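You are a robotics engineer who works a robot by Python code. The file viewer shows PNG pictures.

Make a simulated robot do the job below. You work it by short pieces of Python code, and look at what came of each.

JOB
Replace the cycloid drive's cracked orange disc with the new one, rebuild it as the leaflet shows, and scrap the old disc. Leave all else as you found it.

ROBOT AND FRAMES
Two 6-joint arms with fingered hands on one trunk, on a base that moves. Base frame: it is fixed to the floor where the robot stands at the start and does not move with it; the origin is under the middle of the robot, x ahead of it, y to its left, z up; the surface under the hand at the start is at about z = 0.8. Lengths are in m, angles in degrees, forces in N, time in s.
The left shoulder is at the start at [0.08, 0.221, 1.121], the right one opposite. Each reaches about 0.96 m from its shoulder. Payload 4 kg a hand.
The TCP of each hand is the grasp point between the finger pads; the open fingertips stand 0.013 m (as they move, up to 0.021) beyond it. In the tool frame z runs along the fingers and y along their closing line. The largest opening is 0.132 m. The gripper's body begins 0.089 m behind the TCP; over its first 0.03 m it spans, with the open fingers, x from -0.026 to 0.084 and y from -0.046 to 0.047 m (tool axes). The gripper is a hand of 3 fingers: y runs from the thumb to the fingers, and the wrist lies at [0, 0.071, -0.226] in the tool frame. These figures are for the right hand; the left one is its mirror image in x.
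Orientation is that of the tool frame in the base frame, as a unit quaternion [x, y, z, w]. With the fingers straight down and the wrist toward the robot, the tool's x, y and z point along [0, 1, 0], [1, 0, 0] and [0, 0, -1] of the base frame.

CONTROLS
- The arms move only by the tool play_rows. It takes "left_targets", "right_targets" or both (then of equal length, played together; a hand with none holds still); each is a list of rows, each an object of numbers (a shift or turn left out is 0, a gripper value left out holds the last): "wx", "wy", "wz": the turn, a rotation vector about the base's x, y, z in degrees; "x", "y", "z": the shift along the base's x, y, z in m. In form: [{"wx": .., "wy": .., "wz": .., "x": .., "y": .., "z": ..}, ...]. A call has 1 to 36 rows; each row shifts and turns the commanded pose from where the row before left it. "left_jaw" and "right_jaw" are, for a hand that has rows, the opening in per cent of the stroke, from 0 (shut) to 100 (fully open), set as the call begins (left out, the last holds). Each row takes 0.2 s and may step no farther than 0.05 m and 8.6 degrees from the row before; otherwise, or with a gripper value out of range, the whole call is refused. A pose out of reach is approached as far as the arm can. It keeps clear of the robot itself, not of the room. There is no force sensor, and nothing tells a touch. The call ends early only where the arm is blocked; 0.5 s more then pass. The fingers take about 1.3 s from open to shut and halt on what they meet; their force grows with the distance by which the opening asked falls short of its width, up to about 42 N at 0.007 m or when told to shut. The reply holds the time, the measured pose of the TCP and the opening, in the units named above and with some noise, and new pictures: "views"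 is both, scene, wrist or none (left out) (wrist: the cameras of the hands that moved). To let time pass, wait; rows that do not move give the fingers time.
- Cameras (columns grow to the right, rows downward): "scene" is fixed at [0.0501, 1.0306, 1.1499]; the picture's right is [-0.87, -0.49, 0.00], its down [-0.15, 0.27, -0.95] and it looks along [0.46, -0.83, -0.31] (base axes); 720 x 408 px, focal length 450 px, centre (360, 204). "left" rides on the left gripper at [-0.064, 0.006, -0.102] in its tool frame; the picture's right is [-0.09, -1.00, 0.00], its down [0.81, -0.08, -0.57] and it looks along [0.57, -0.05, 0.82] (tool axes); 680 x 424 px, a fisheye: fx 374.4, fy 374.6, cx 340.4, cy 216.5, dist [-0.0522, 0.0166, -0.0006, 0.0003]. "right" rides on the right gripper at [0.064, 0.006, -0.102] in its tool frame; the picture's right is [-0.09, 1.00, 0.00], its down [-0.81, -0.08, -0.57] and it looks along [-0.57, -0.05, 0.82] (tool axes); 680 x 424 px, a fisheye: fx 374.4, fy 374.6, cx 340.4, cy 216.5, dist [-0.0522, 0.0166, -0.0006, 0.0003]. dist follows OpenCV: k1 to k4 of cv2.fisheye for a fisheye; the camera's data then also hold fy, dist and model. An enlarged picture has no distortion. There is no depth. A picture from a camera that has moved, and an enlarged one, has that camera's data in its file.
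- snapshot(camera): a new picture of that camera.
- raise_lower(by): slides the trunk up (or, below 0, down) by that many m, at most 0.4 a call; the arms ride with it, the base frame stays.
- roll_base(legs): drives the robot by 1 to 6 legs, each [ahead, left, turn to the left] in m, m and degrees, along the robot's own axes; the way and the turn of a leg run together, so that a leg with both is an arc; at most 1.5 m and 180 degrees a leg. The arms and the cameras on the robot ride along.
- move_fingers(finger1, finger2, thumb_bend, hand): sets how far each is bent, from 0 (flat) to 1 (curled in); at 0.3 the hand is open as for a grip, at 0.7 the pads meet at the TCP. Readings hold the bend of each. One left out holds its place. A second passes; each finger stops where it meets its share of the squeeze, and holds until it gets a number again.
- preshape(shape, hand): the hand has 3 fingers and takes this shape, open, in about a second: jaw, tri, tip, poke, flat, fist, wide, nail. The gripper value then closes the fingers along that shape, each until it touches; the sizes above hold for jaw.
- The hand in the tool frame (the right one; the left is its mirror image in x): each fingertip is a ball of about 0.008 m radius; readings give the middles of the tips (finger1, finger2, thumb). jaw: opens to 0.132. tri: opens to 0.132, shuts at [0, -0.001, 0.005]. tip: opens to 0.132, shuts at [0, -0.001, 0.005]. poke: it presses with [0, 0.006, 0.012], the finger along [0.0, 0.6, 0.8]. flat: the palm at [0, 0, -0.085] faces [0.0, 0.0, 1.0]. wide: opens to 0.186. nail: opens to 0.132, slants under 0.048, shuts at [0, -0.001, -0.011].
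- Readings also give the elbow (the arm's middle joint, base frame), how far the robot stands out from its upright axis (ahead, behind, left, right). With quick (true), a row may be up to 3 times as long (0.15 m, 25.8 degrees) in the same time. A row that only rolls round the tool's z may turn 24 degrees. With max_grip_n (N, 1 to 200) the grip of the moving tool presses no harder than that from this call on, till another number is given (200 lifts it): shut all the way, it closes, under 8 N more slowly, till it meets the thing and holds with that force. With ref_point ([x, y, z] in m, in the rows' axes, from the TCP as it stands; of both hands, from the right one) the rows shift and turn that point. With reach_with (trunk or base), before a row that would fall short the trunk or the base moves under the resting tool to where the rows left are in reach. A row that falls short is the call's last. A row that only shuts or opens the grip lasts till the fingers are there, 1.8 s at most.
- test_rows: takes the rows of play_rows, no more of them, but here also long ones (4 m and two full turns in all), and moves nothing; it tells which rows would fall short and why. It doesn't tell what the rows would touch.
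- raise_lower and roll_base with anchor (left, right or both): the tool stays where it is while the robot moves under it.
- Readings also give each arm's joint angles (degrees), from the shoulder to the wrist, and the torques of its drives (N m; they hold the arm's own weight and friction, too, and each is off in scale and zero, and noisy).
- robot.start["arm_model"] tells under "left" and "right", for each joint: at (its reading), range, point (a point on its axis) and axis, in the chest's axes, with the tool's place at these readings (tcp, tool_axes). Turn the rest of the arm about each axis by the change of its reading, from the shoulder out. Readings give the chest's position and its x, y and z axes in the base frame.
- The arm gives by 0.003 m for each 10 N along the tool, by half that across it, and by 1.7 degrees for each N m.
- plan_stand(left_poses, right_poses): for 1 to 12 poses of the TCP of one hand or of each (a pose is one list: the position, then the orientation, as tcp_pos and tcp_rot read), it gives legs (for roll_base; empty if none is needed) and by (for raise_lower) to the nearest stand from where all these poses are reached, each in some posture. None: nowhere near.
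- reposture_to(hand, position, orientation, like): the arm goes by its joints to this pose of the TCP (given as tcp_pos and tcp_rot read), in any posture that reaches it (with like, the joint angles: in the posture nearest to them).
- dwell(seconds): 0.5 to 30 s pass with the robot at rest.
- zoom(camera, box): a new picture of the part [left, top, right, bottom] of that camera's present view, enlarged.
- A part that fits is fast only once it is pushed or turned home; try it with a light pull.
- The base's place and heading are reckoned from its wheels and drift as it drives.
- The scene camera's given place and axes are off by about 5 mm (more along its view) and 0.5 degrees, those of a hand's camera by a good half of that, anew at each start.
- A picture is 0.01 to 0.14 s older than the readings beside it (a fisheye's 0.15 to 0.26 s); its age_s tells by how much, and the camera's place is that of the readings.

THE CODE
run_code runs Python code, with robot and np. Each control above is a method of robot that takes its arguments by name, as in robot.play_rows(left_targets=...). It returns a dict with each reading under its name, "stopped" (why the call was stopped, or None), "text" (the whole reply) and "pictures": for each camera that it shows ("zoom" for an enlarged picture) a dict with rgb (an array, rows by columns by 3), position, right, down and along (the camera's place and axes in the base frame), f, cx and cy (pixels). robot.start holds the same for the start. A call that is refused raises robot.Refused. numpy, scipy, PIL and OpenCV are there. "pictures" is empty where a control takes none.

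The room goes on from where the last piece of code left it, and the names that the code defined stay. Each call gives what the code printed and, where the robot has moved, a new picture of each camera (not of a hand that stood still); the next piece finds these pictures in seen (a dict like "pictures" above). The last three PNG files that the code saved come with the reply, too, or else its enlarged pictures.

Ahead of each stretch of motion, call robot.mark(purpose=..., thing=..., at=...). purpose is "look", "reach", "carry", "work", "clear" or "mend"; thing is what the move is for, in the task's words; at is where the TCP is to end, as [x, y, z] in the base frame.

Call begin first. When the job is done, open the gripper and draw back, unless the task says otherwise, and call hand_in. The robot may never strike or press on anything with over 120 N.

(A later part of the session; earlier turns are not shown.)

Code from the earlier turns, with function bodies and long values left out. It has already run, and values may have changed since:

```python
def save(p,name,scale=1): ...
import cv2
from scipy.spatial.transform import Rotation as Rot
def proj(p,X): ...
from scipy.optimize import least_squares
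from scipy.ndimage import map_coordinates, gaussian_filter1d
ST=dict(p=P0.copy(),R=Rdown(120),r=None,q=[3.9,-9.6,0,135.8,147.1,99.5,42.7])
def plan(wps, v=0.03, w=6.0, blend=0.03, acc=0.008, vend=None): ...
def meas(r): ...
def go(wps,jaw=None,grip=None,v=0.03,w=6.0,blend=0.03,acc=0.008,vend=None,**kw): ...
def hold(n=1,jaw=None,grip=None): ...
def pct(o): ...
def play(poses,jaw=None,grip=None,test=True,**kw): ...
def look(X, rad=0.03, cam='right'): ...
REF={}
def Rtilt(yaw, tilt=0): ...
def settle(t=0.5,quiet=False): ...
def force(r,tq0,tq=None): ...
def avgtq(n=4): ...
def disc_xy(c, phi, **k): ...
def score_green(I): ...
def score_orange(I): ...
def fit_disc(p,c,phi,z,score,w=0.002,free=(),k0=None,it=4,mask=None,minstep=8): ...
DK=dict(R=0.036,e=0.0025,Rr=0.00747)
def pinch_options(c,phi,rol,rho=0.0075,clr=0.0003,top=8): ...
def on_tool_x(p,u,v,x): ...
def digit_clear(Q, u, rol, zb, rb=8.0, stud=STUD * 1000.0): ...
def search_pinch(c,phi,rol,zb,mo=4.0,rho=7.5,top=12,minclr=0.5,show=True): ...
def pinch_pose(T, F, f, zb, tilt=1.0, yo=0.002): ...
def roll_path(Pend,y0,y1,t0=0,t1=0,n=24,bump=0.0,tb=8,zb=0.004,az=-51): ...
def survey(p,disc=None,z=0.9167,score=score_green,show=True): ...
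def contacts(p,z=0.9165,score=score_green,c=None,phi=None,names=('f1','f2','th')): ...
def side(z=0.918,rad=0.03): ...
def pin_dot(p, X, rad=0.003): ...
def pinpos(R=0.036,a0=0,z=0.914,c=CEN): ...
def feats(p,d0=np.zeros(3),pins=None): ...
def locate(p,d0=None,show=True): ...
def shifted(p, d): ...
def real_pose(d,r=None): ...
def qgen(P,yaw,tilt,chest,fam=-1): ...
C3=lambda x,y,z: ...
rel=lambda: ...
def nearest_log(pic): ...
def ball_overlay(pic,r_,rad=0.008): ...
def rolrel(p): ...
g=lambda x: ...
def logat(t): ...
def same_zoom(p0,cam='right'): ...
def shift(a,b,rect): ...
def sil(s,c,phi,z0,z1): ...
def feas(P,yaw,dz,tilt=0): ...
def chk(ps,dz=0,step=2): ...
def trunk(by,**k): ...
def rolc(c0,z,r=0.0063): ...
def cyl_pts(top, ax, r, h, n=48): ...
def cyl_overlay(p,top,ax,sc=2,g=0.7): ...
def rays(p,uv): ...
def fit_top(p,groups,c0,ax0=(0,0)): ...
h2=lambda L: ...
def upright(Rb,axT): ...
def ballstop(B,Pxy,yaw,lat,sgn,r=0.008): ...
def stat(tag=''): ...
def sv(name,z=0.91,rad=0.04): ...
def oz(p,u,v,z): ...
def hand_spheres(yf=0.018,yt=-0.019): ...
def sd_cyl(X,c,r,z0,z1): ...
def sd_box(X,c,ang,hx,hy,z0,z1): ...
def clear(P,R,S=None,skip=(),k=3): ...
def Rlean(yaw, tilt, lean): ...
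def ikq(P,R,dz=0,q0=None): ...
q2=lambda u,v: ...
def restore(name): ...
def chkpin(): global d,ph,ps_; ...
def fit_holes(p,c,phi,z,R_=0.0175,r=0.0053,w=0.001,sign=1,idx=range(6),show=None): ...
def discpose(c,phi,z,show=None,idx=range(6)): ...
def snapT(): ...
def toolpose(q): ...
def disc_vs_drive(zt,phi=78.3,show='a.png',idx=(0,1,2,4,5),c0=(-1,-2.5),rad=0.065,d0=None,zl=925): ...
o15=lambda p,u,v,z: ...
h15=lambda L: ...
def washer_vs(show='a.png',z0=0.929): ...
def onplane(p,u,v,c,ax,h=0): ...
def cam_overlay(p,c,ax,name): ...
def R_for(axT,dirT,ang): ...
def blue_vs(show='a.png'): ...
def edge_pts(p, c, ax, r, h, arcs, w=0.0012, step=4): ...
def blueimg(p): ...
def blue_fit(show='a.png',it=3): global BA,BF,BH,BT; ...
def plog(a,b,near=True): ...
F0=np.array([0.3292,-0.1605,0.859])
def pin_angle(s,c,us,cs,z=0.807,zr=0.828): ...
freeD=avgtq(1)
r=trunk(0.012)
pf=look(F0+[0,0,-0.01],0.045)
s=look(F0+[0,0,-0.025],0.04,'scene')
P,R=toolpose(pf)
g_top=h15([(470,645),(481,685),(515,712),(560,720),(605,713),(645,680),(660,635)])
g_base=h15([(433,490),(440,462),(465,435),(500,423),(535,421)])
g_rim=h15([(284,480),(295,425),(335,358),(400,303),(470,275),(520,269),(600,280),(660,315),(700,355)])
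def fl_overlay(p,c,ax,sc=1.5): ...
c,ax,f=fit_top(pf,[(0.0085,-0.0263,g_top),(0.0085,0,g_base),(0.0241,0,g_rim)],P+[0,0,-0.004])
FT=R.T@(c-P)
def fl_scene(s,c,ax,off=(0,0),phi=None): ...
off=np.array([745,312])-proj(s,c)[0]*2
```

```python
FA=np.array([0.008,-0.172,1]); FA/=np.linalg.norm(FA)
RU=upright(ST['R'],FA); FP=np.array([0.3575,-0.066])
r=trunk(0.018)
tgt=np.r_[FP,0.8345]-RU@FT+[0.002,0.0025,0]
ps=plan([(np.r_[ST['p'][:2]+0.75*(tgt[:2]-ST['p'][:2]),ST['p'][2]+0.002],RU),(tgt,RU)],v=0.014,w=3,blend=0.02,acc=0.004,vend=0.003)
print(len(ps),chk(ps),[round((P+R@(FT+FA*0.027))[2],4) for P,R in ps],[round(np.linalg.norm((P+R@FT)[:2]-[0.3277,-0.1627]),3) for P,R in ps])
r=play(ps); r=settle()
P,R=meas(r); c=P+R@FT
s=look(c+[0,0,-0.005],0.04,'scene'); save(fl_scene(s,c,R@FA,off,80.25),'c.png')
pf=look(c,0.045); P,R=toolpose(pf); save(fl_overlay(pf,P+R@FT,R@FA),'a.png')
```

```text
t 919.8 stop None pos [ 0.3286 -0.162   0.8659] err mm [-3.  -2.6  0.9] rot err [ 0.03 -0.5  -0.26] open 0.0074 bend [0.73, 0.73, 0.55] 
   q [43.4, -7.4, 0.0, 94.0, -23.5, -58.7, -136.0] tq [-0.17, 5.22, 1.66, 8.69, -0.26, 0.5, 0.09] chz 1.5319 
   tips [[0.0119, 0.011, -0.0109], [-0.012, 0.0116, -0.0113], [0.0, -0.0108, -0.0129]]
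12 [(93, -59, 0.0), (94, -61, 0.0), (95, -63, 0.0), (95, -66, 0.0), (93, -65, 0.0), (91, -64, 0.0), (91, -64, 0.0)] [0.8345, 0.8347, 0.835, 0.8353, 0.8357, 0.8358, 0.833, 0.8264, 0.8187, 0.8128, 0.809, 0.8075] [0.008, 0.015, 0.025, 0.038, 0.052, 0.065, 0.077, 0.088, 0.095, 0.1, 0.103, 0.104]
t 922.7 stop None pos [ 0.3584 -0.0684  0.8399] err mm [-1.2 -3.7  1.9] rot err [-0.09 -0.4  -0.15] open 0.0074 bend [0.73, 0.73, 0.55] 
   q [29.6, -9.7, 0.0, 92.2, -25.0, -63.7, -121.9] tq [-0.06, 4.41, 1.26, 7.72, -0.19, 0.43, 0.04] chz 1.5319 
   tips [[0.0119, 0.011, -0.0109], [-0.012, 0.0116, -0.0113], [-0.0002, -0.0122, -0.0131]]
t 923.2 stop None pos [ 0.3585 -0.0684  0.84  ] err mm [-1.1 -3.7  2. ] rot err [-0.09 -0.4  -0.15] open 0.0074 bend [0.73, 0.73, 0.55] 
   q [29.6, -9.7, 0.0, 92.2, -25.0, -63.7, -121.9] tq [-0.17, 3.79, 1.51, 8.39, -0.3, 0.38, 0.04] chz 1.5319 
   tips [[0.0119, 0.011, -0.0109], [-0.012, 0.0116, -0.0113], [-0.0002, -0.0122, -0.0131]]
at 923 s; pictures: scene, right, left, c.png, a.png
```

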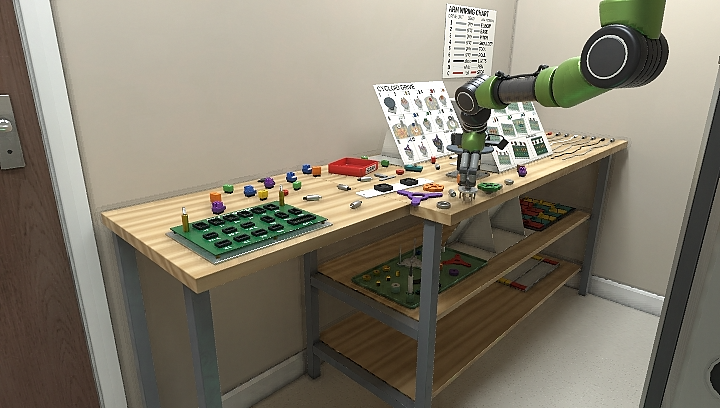

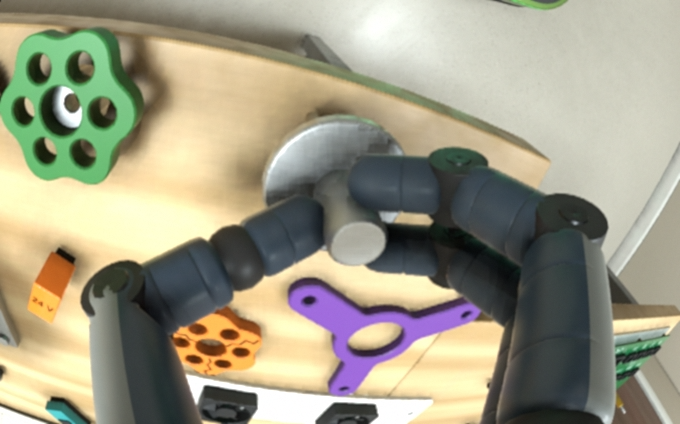

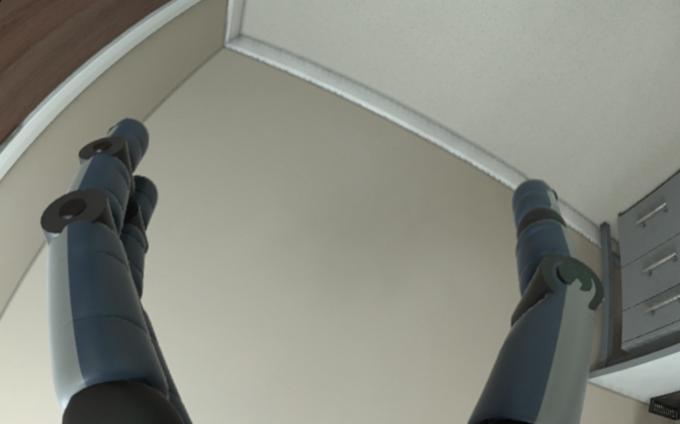

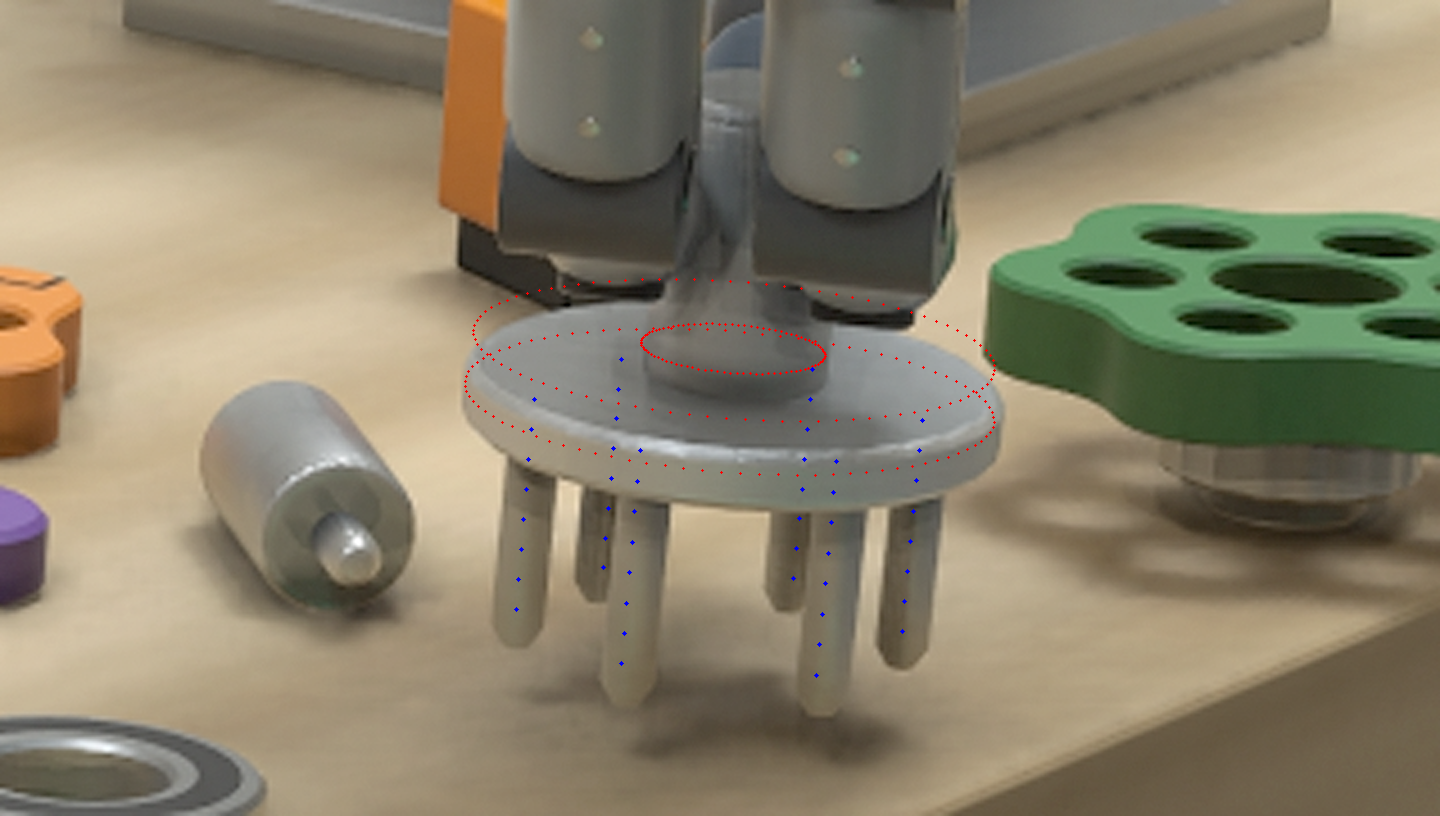

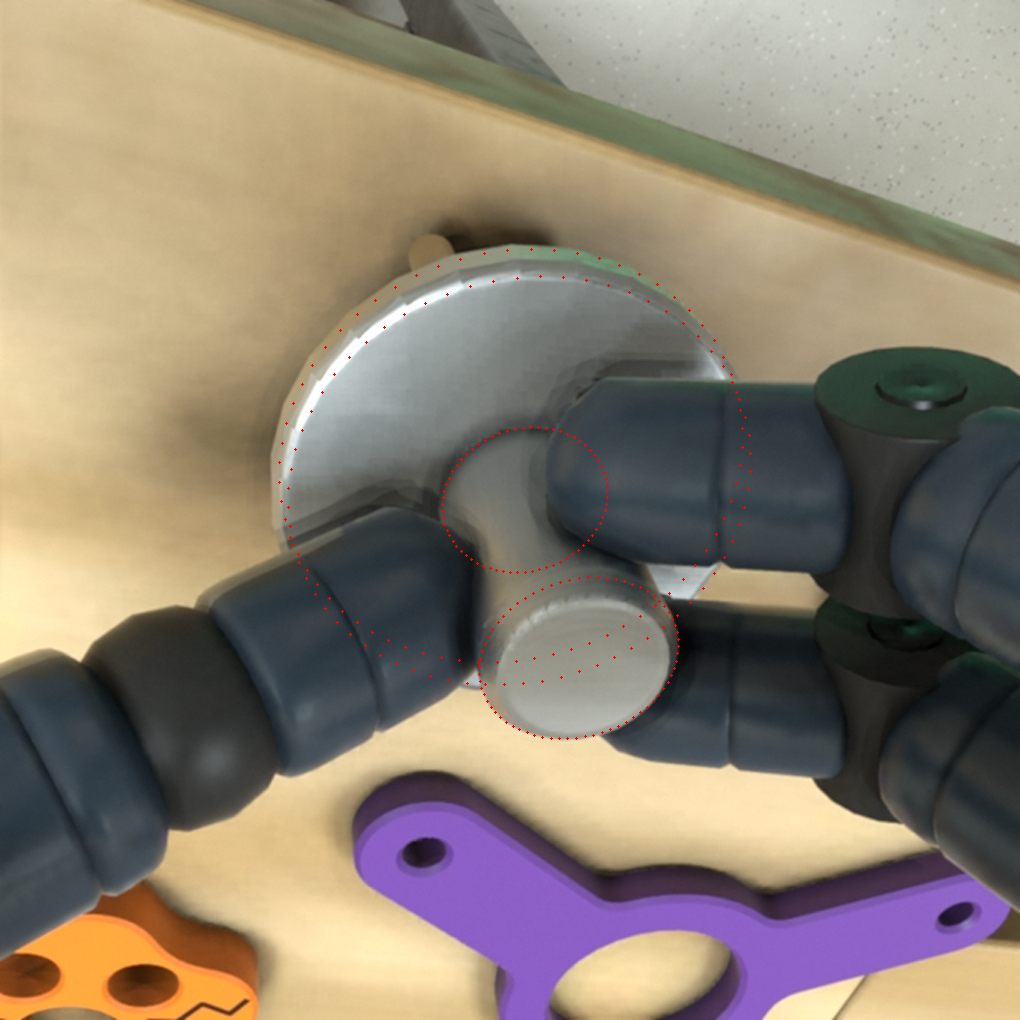

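```python
freeD=avgtq(1)
r=trunk(-0.0055); print(force(r,freeD)[0])
s=look(c+[0,0,-0.005],0.04,'scene'); save((255*(s['rgb']/255.)**0.7).astype(np.uint8),'b.png',2)
# the green disc, from here
G0=np.array([0.3277,-0.1627,0.8244]); pg=look(G0,0.045)
x,C,e=fit_holes(pg,G0[:2],81,0.8244,R_=0.018,r=0.0054,w=0.002,show='a.png'); print(x,e,C[:,4])
```

```text
t 924.5 stop None pos [ 0.3565 -0.0664  0.8325] err mm [-3.1 -1.7 -0. ] rot err [-0.09 -0.4  -0.15] open 0.0074 bend [0.73, 0.73, 0.55] 
   q [29.6, -9.7, 0.0, 92.3, -25.0, -63.7, -121.9] tq [0.03, 3.08, 1.48, 7.46, -0.28, 0.39, 0.08] chz 1.5263 
   tips [[0.0119, 0.011, -0.0109], [-0.012, 0.0116, -0.0113], [-0.0002, -0.0122, -0.0131]]
[-0.2  0.2  2. ]
[ 326.9379 -163.6035   81.1051   18.0327] 0.16728398709296358 [0.8583 0.95   0.9333 0.825  0.6917 0.8667]
at 924 s; pictures: scene, right, left, b.png, a.png
```

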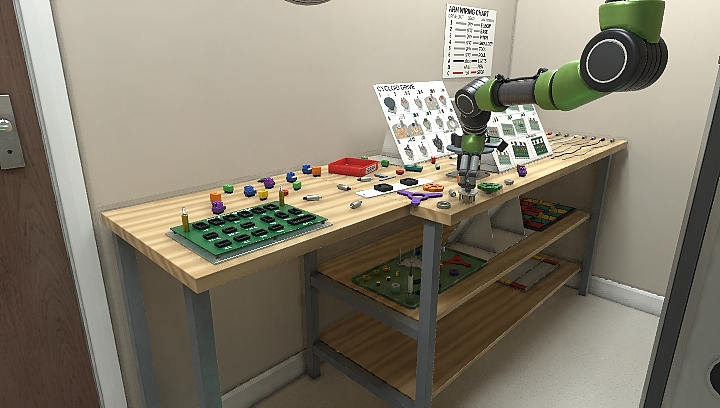

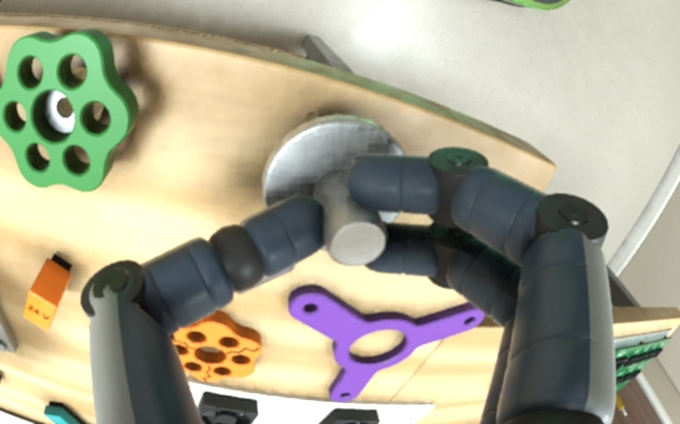

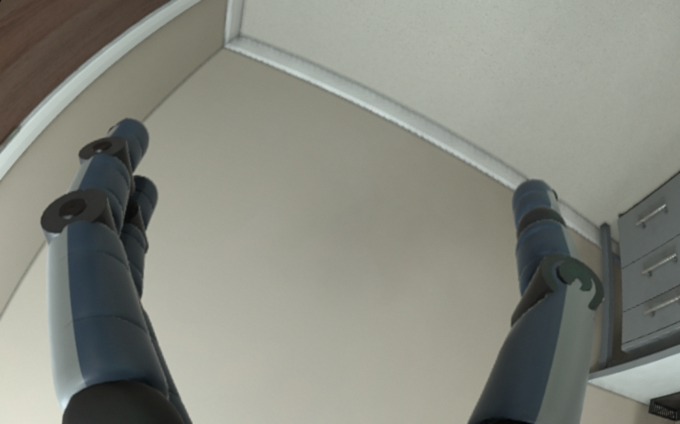

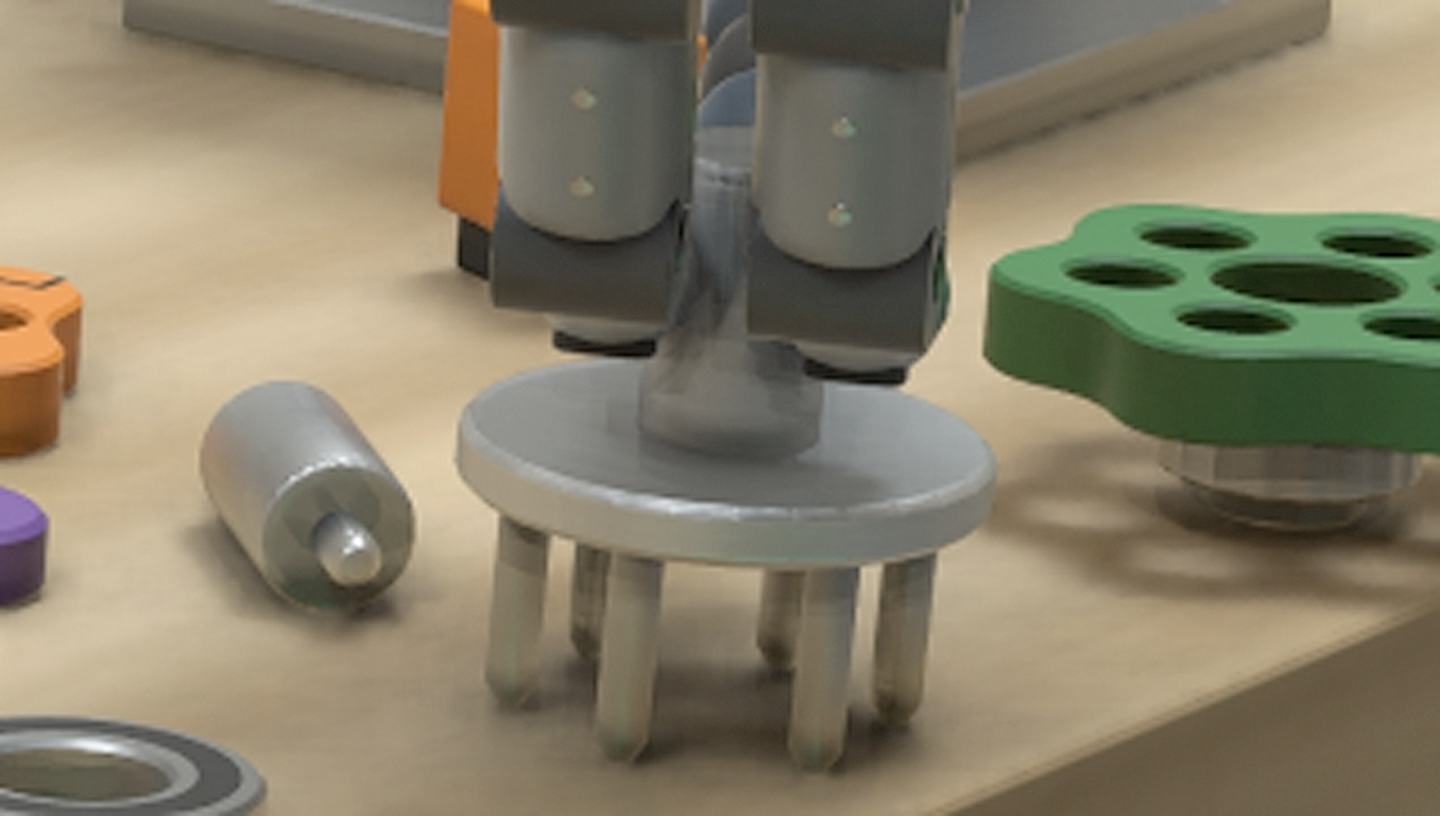

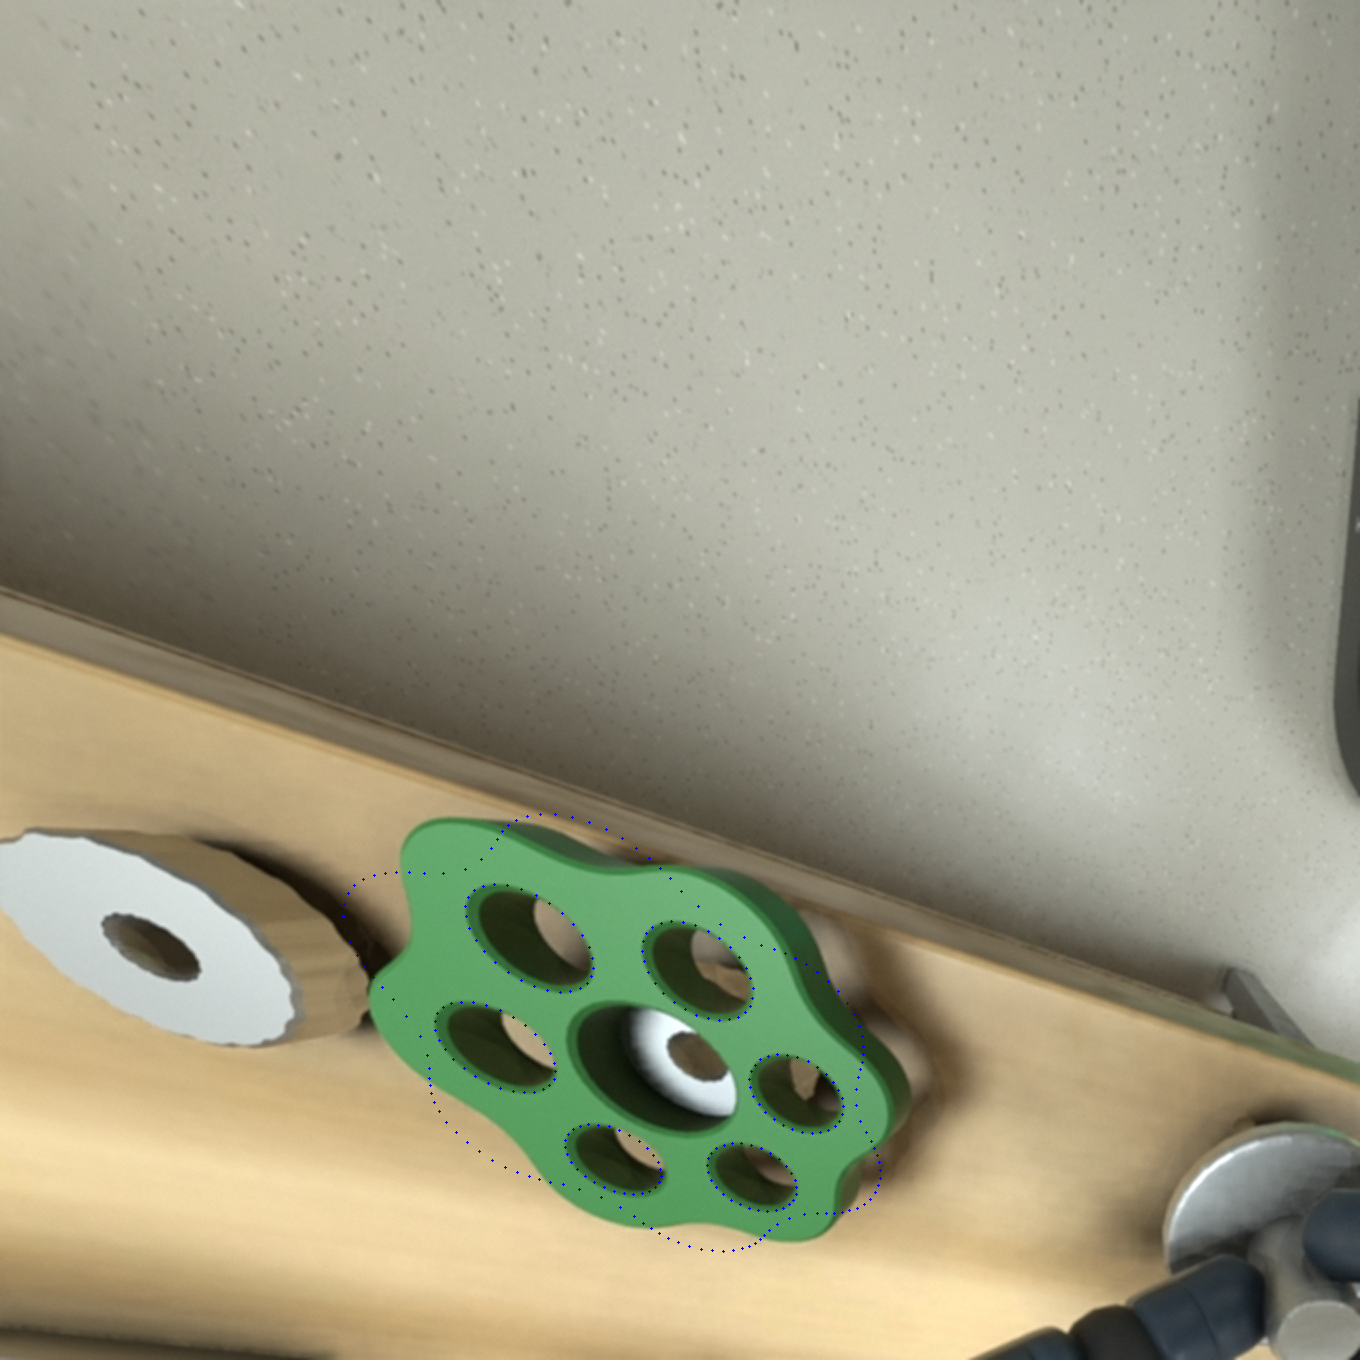

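```python
print(ST['r']['clock'],ST['p'],ST['r']['right_opening'])
REF['flange2']=dict(cmd=(ST['p'].copy(),ST['R'].copy()),pose=meas(ST['r']),ch=ST['r']['chest position'][2])
G0=np.array([0.3269,-0.1636,0.825]); YG=51.1; RG=Rtilt(YG,2)
robot.mark(purpose='clear',thing='output flange',at=[float(ST['p'][0]),float(ST['p'][1]),0.872])
r=play([(ST['p'],ST['R'])]*3+plan([(ST['p']+[0,0,0.042],Rtilt(96,7))],v=0.014,acc=0.005,vend=0.01),jaw=pct(0.027))
tgt=np.r_[(G0-RG@np.array([0.0005,-0.0012,-0.0055]))[:2]+[0.0012,0.002],0.835]
robot.mark(purpose='reach',thing='green disc',at=[float(tgt[0]),float(tgt[1]),0.8194])
ps=plan([(np.r_[tgt[:2]+[0.004,0.012],0.876],Rtilt(56,2)),(tgt,RG)],v=0.022,w=7,blend=0.025,acc=0.007,vend=0.004)
cF=np.array([0.357,-0.066])
def cl_fl(P,R,S):
    X=S[:,:3]@R.T+P; d=np.hypot(X[:,0]-cF[0],X[:,1]-cF[1])
    f=lambda r_,z_: np.hypot(np.maximum(d-r_,0),np.maximum(X[:,2]-z_,0))
    return round(float((np.minimum(f(0.0085,0.857),f(0.0245,0.829))-S[:,3]).min()*1e3),1)
print(len(ps),chk(ps),[cl_fl(P,R,hand_spheres(0.033,-0.034)) for P,R in ps])
r=play(ps,jaw=pct(0.051),grip=9); r=settle()
def green_in_tool(z=0.8244,c0=G0,phi=81.1,show='a.png',idx=range(6)):
    p=look(np.r_[c0[:2],z],0.042); P,R=toolpose(p); c=np.array(c0[:2])
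    for k in range(3):
        x,C,e=fit_holes(p,c,phi,z,R_=0.018,r=0.0054,idx=idx,show=None,w=0.0015 if k==0 else 0.0008)
        X=p['position']+(np.r_[x[:2]/1e3,z]-p['position'])*18.0/x[3]; c=X[:2]; z=X[2]; phi=x[2]
    im=np.ascontiguousarray(cv2.resize(p['rgb'],None,fx=1.5,fy=1.5,interpolation=cv2.INTER_CUBIC)); B=disc_xy(c,phi+30,**DK)[0][::3]
    for u,v in proj(p,np.c_[B,np.full(len(B),z)]): cv2.circle(im,(int(u*1.5+.75),int(v*1.5+.75)),1,(255,0,0),-1)
    save(im,show); print('green',X,'holes',round(phi,2),'err',round(e,2),C[:,4].round(2),'from TCP',((X-P)*1e3).round(1),'tool',(R.T@(X-P)*1e3).round(1)); return X,phi,p
X,phi,pg=green_in_tool()
```

```text
924.5 [ 0.3596 -0.0647  0.8325] 0.0074
t 927.3 stop None pos [ 0.3572 -0.0662  0.876 ] err mm [-2.4 -1.5  1.5] rot err [-0.11 -0.03 -0.03] open 0.0268 bend [0.67, 0.67, 0.48] 
   q [27.2, -11.2, 0.0, 100.4, -28.5, -71.7, -118.5] tq [-0.63, 2.57, 1.64, 8.31, -0.3, 0.26, 0.04] chz 1.5263 
   tips [[0.0116, 0.0218, -0.0113], [-0.0126, 0.021, -0.0113], [-0.0001, -0.0225, -0.0118]]
12 [(99, -72, 0.0), (98, -75, 0.0), (95, -80, 0.0), (91, -86, 0.0), (86, -85, 0.0), (82, -83, 0.0), (81, -83, 0.0)] [29.6, 26.6, 22.5, 21.9, 24.7, 31.0, 35.1, 32.0, 27.8, 26.4, 26.8, 26.9]
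t 930.1 stop None pos [ 0.3261 -0.1621  0.835 ] err mm [-3.3 -1.3  0. ] rot err [-0.16  0.04 -0.25] open 0.0512 bend [0.57, 0.58, 0.48] 
   q [38.7, -0.7, 0.0, 82.5, -38.3, -83.5, -84.8] tq [0.24, 6.7, 1.5, 7.14, -0.53, 0.22, 0.12] chz 1.5263 
   tips [[0.0114, 0.0337, -0.0088], [-0.0116, 0.0331, -0.0088], [0.0001, -0.0347, -0.0097]]
t 930.6 stop None pos [ 0.326  -0.1621  0.8351] err mm [-3.4 -1.3  0.1] rot err [-0.2  -0.07 -0.26] open 0.0512 bend [0.57, 0.58, 0.48] 
   q [38.7, -0.7, 0.0, 82.5, -38.3, -83.5, -84.8] tq [-0.28, 6.02, 1.46, 7.63, -0.45, 0.08, 0.02] chz 1.5263 
   tips [[0.0114, 0.0337, -0.0088], [-0.0116, 0.0331, -0.0088], [0.0001, -0.0347, -0.0097]]
green [ 0.3283 -0.1637  0.8205] holes 80.93 err 0.28 [0.87 0.88 0.71 0.81 0.86 0.78] from TCP [  1.9  -2.1 -13.3] tool [-2.7 -0.8 13.3]
at 931 s; pictures: scene, right, a.png
```

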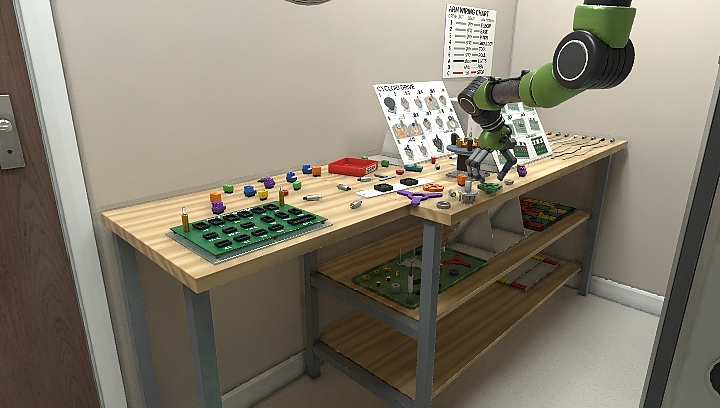

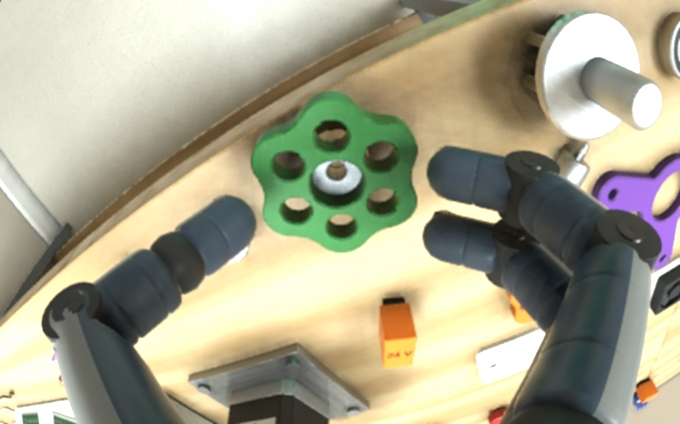

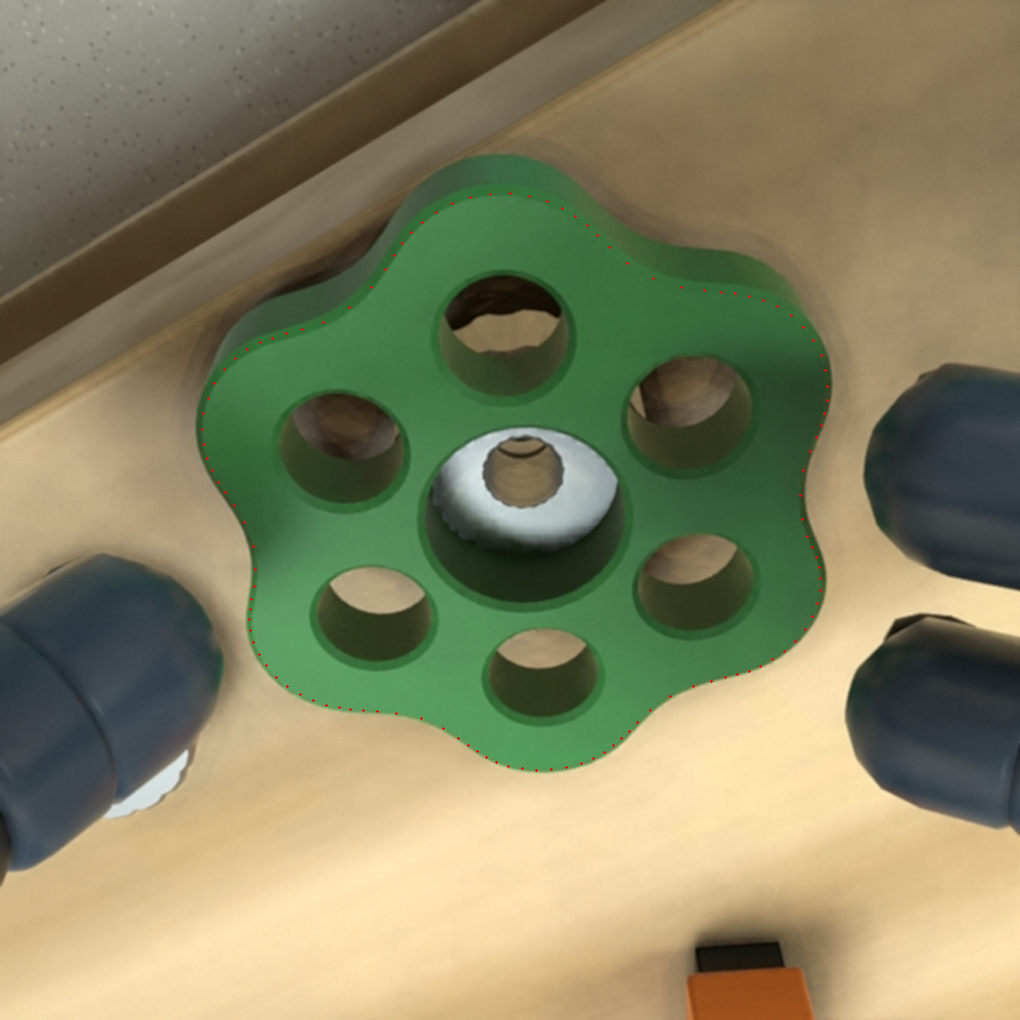

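```python
s=look(G0+[0,0,0.003],0.04,'scene'); im=cv2.resize((255*(s['rgb']/255.)**0.7).astype(np.uint8),None,fx=2,fy=2,interpolation=cv2.INTER_CUBIC)
P,R=toolpose(pg); cam=pg['position']
for Rr,col in [(18.0,(255,0,0)),(17.6,(0,0,255))]:
    Xc=cam+(X-cam)*Rr/18.0; B=disc_xy(Xc[:2],phi+30,**DK)[0]; print(Rr,Xc,R.T@(Xc-P)*1e3)
    for u,v in proj(s,np.c_[B,np.full(len(B),Xc[2])])[::4]*2+0.5: cv2.circle(im,(int(u),int(v)),1,col,-1)
T=np.array(ST['r']['right_fingertips'])@R.T+P
for t in T:
    u,v=proj(s,t)[0]*2+0.5; cv2.circle(im,(int(u),int(v)),int(0.0075*s['f']*2/np.linalg.norm(t-s['position'])),(255,255,0),1)
save(im,'b.png')
```

```text
18.0 [ 0.3283 -0.1637  0.8205] [-2.7168 -0.8445 13.3008]
17.6 [ 0.3272 -0.1627  0.823 ] [-1.2582 -0.6953 10.7782]
at 931 s; pictures: b.png
```

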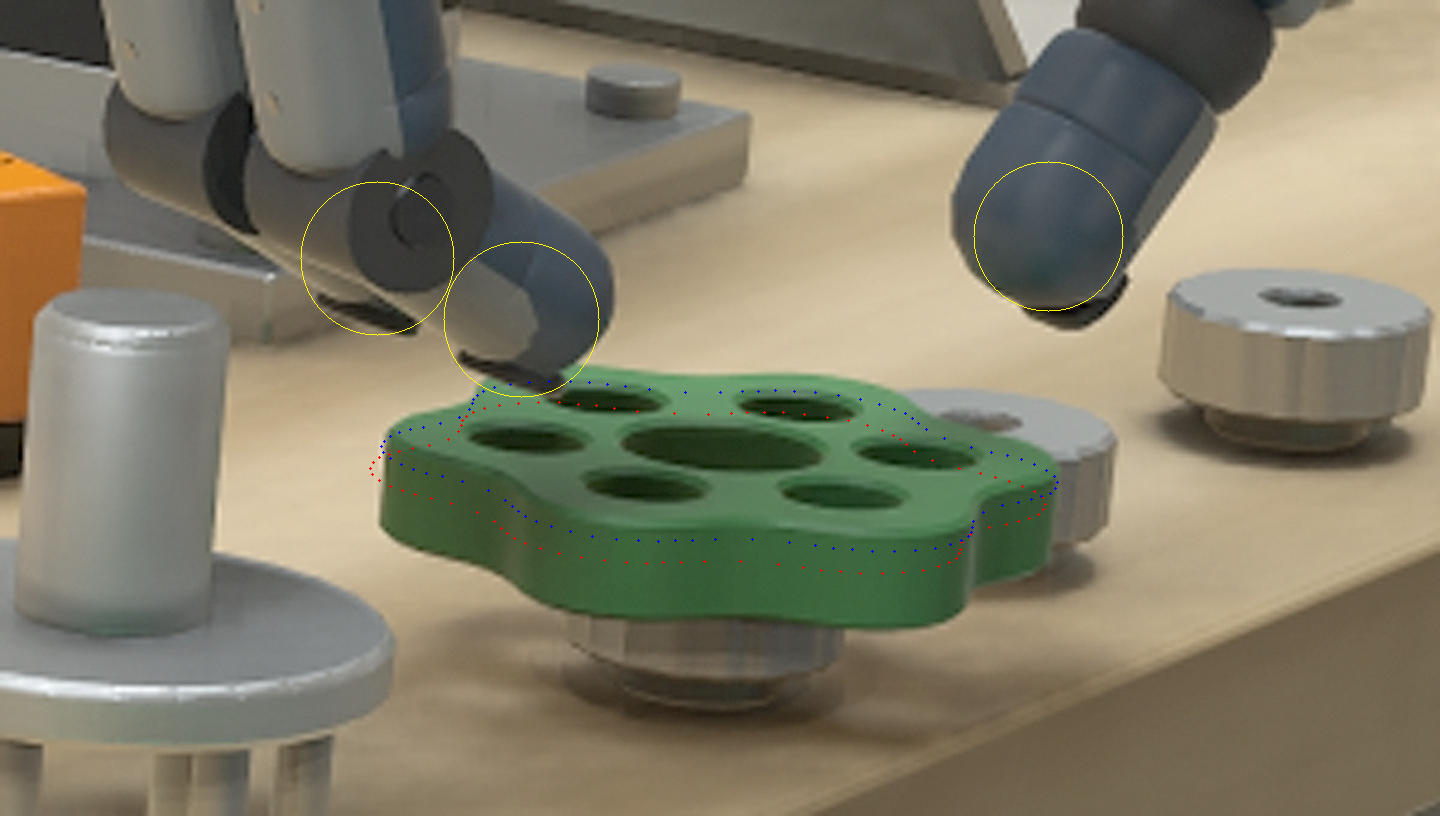

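```python
r=trunk(-0.0158)
r=hold(1,jaw=0,grip=9)
r=settle()
pg=look(G0,0.042); save(pg,'a.png',1.5)
s=look(G0+[0,0,0.003],0.04,'scene'); save((255*(s['rgb']/255.)**0.7).astype(np.uint8),'b.png',2)
```

```text
t 931.5 stop None pos [ 0.3271 -0.1624  0.8204] err mm [-2.3 -1.6  1.2] rot err [-0.2  -0.07 -0.26] open 0.0512 bend [0.57, 0.58, 0.48] 
   q [38.6, -0.6, 0.0, 82.5, -38.3, -83.5, -84.8] tq [0.05, 6.84, 1.68, 7.29, -0.41, 0.22, 0.16] chz 1.5092 
   tips [[0.0114, 0.0337, -0.0088], [-0.0116, 0.0331, -0.0088], [0.0001, -0.0347, -0.0097]]
t 932.7 stop None pos [ 0.3271 -0.1624  0.8209] err mm [-2.3 -1.6  1.7] rot err [-0.2  -0.07 -0.26] open 0.0421 bend [0.6, 0.6, 0.48] 
   q [38.6, -0.5, 0.0, 82.5, -38.3, -83.6, -84.8] tq [0.14, 5.31, 1.56, 6.9, -0.33, 0.04, 0.04] chz 1.5093 
   tips [[0.0124, 0.0307, -0.0097], [-0.0119, 0.0299, -0.0098], [-0.0002, -0.0301, -0.0126]]
t 933.2 stop None pos [ 0.327  -0.1623  0.8208] err mm [-2.4 -1.5  1.6] rot err [-0.2  -0.07 -0.26] open 0.042 bend [0.6, 0.61, 0.48] 
   q [38.6, -0.6, 0.0, 82.5, -38.3, -83.6, -84.8] tq [0.15, 5.39, 1.31, 6.65, -0.38, -0.01, -0.01] chz 1.5093 
   tips [[0.0124, 0.0307, -0.0097], [-0.0126, 0.0293, -0.011], [-0.0002, -0.0301, -0.0126]]
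at 933 s; pictures: scene, right, left, a.png, b.png
```

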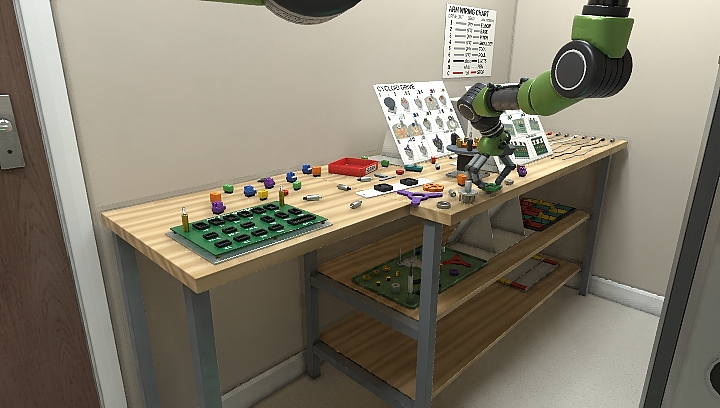

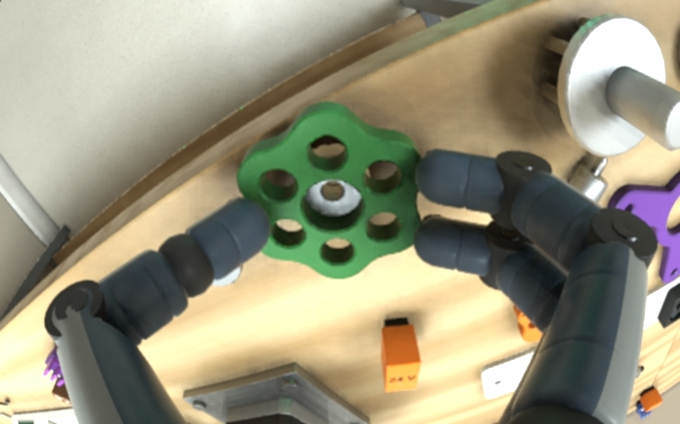

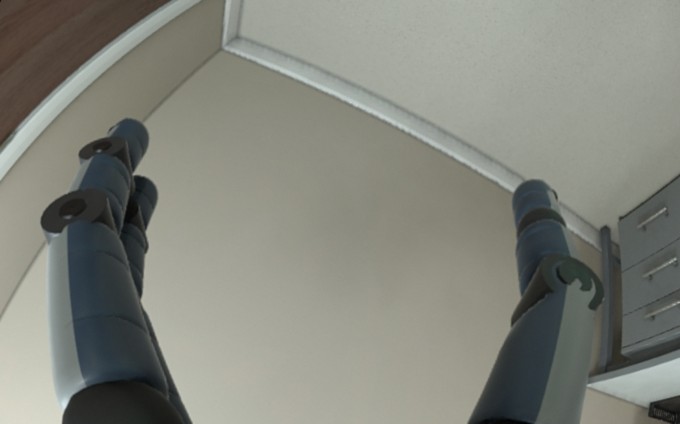

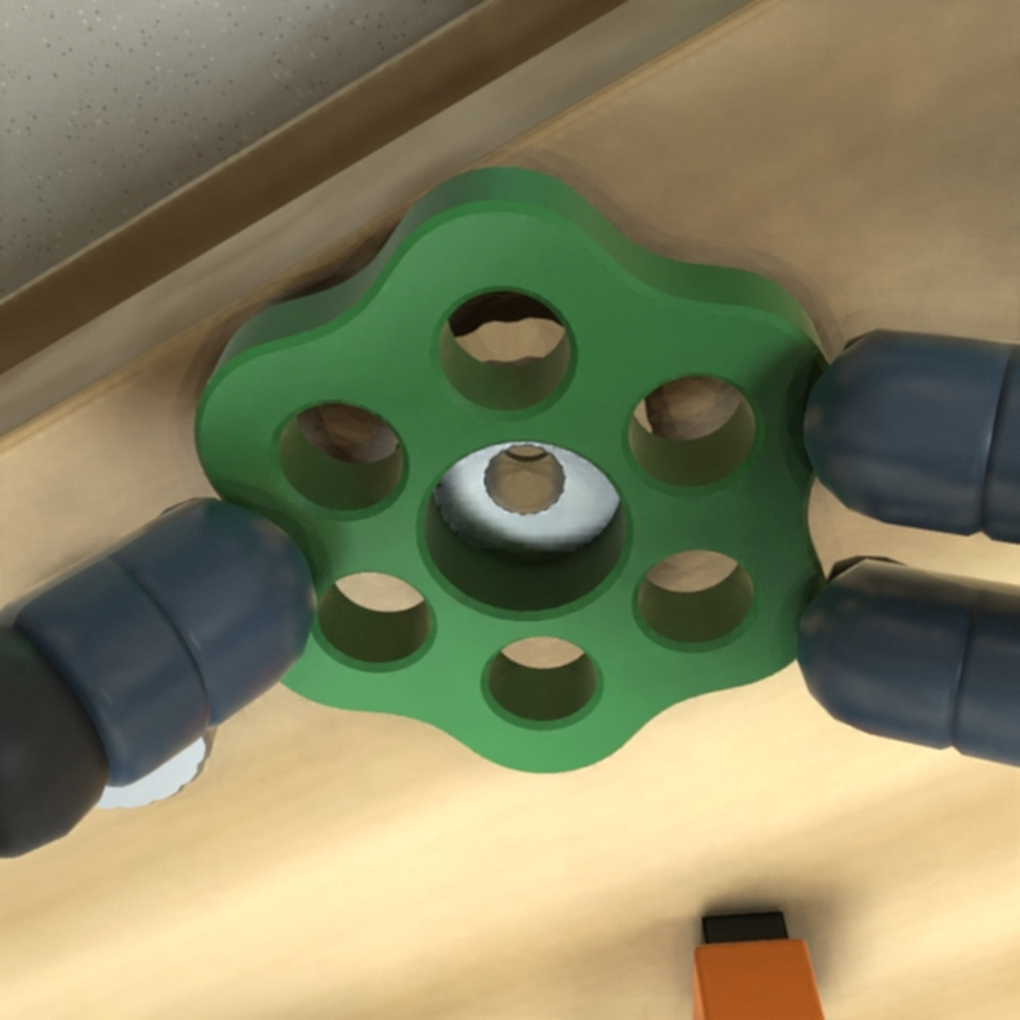

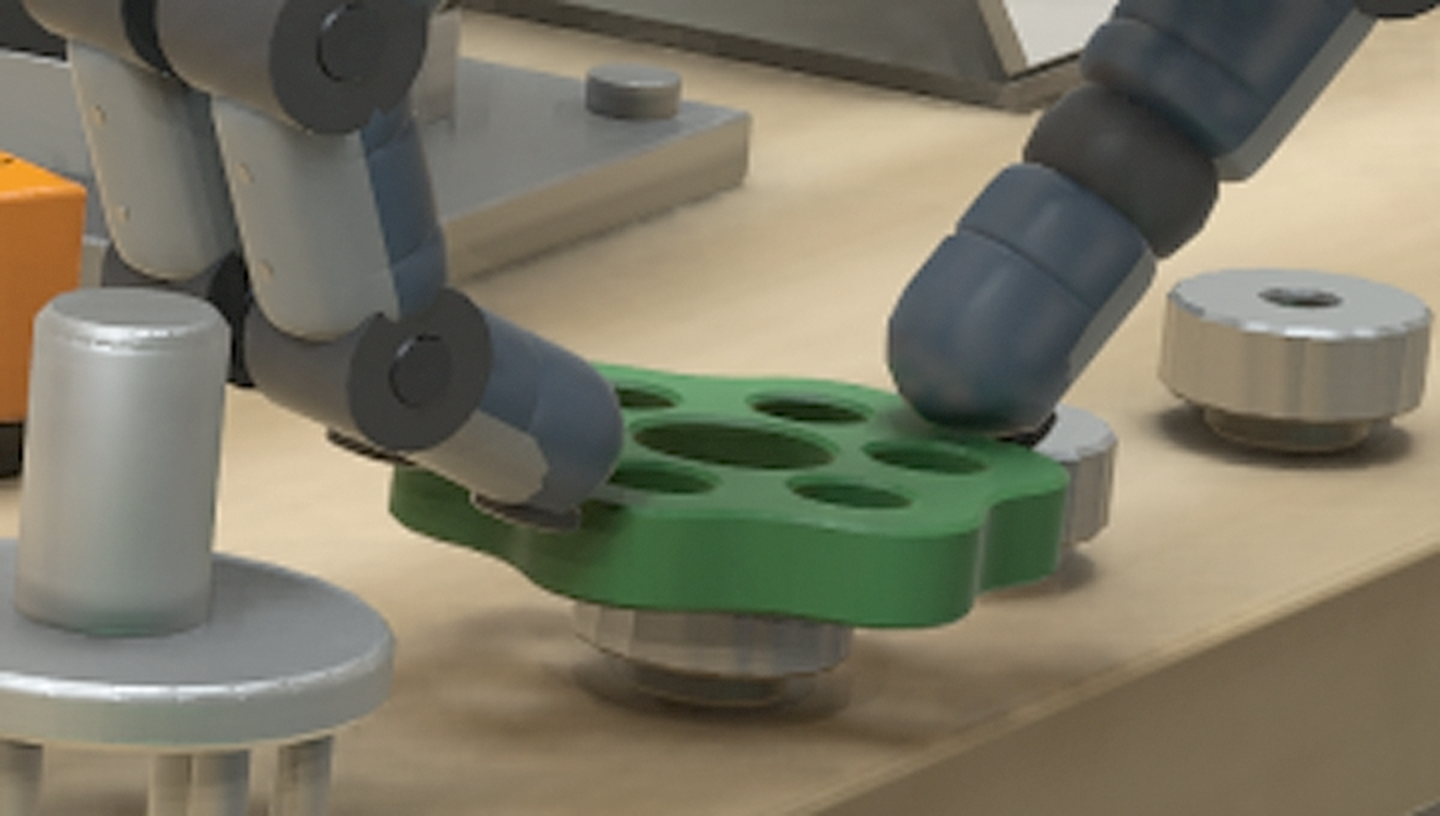

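```python
robot.mark(purpose='carry',thing='green disc',at=list(map(float,C3(3,5,918))))
r=go([(ST['p']+[0,0,0.028],None)],v=0.008,acc=0.003)
def disc_pose(p,c,Rd,hole0,show=None,it=4,tips=None,ring=0.0178):
    # Rd: disc frame (x to a valley, z up); c: centre of the top face
    B,N=disc_xy(np.zeros(2),0,**DK)[:2]; B=np.array(B)[::3]
    Tn=np.roll(B,-1,0)-np.roll(B,1,0); Nn=np.c_[Tn[:,1],-Tn[:,0]]; Nn/=np.linalg.norm(Nn,axis=1)[:,None]; Nn*=np.sign((Nn*B).sum(1))[:,None]
    t=np.linspace(0,2*np.pi,28,endpoint=False); U=np.c_[np.cos(t),np.sin(t)]; img=p['rgb'].astype(float); rh=0.0054
    def model(ring,rh):
        X=[np.c_[B,np.full(len(B),-0.0006)]]; M=[np.c_[Nn,np.zeros(len(B))]]
        for a in np.radians(hole0+60*np.arange(6)):
            X.append(np.c_[ring*np.array([np.cos(a),np.sin(a)])+rh*U,np.full(len(U),-0.0006)]); M.append(np.c_[U,np.zeros(len(U))])
        X.append(np.c_[(rh+0.004)*U,np.full(len(U),-0.0006)]); M.append(np.c_[U,np.zeros(len(U))])
        return np.vstack(X),np.vstack(M)
    for k in range(it):
        w=[0.0015,0.0008,0.0004,0.0003,0.0003][k]; X,M=model(ring,rh); Xw=X@Rd.T+c; Mw=M@Rd.T; tt=np.linspace(-w,w,41)
        uv=proj(p,(Xw[:,None]+Mw[:,None]*tt[None,:,None]).reshape(-1,3))
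        I=np.stack([map_coordinates(img[...,j],[uv[:,1],uv[:,0]],order=1,mode='nearest') for j in range(3)],-1).reshape(len(X),41,3)
        g=np.linalg.norm(gaussian_filter1d(I,1.5,axis=1,order=1),axis=2); j=g[:,2:-2].argmax(1)+2; E=uv.reshape(len(X),41,2)[np.arange(len(X)),j]
        ok=np.ones(len(X),bool); v=Xw-p['position']; v/=np.linalg.norm(v,axis=1)[:,None]
        ok[:len(B)]=(Mw[:len(B)]*v[:len(B)]).sum(1)>-0.05
        if tips is not None:
            for T in tips:
                d=T-p['position']; ok&=np.linalg.norm(d-v*(v@d)[:,None],axis=1)>0.0098
        D=rays(p,E); O=p['position']
        def res(x):
            R2=Rot.from_rotvec(x[3:6]).as_matrix()@Rd; c2=c+x[:3]/1e3; X2,M2=model(x[6]/1e3,x[7]/1e3); n=R2[:,2]
            Y=O+D*(((c2-n*0.0006-O)@n)/(D@n))[:,None]; return ((((Y-c2)@R2-X2)*M2).sum(1)*1e3)[ok]
        s_=least_squares(res,[0,0,0,0,0,0,ring*1e3,rh*1e3],loss='cauchy',f_scale=0.1,x_scale=[1,1,1,.02,.02,.02,1,1])
        Rd=Rot.from_rotvec(s_.x[3:6]).as_matrix()@Rd; c=c+s_.x[:3]/1e3; ring,rh=s_.x[6:]/1e3
    if show:
        im=np.ascontiguousarray(cv2.resize(p['rgb'],None,fx=2,fy=2,interpolation=cv2.INTER_CUBIC)); X,M=model(ring,rh)
        for (u,v_),o in zip(proj(p,X@Rd.T+c),ok): cv2.circle(im,(int(u*2+1),int(v_*2+1)),1,(255,0,0) if o else (0,0,255),-1)
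        save(im,show)
    return c,Rd,(round(ring*1e3,2),round(rh*1e3,2),round(float(np.median(np.abs(s_.fun))),3))
P,R=meas(ST['r']); pg=look(P+[0,0,0.005],0.042); P,R=toolpose(pg); T=np.array(ST['r']['right_fingertips'])@R.T+P
Rz=lambda a: Rot.from_euler('z',a,degrees=True).as_matrix()
c,Rd,info=disc_pose(pg,P+R@np.array([0,-0.002,-0.005]),Rz(51),30,'a.png',tips=T)
GT=R.T@(c-P); GR=R.T@Rd; print(GT*1e3,Rd[:,2],GR[:,2],np.degrees(np.arctan2(Rd[1,0],Rd[0,0])),info)
s=look(P+[0,0,0.003],0.04,'scene'); save((255*(s['rgb']/255.)**0.7).astype(np.uint8),'b.png',2)
```

```text
t 934.8 stop None pos [ 0.3256 -0.1629  0.8472] err mm [-3.8 -2.1  0. ] rot err [-0.2  -0.07 -0.26] open 0.042 bend [0.6, 0.61, 0.48] 
   q [38.7, -1.6, 0.0, 88.3, -38.0, -87.2, -87.9] tq [0.27, 6.87, 1.59, 8.01, -0.45, 0.1, 0.08] chz 1.5092 
   tips [[0.0124, 0.0307, -0.0097], [-0.0126, 0.0293, -0.011], [-0.0002, -0.0301, -0.0126]]
[-0.2137 -1.9652 -4.6376] [-0.0288 -0.0253  0.9993] [ 0.0028 -0.0079 -1.    ] 50.72914070097945 (18.05, 5.51, 0.033)
at 935 s; pictures: scene, right, a.png, b.png
```

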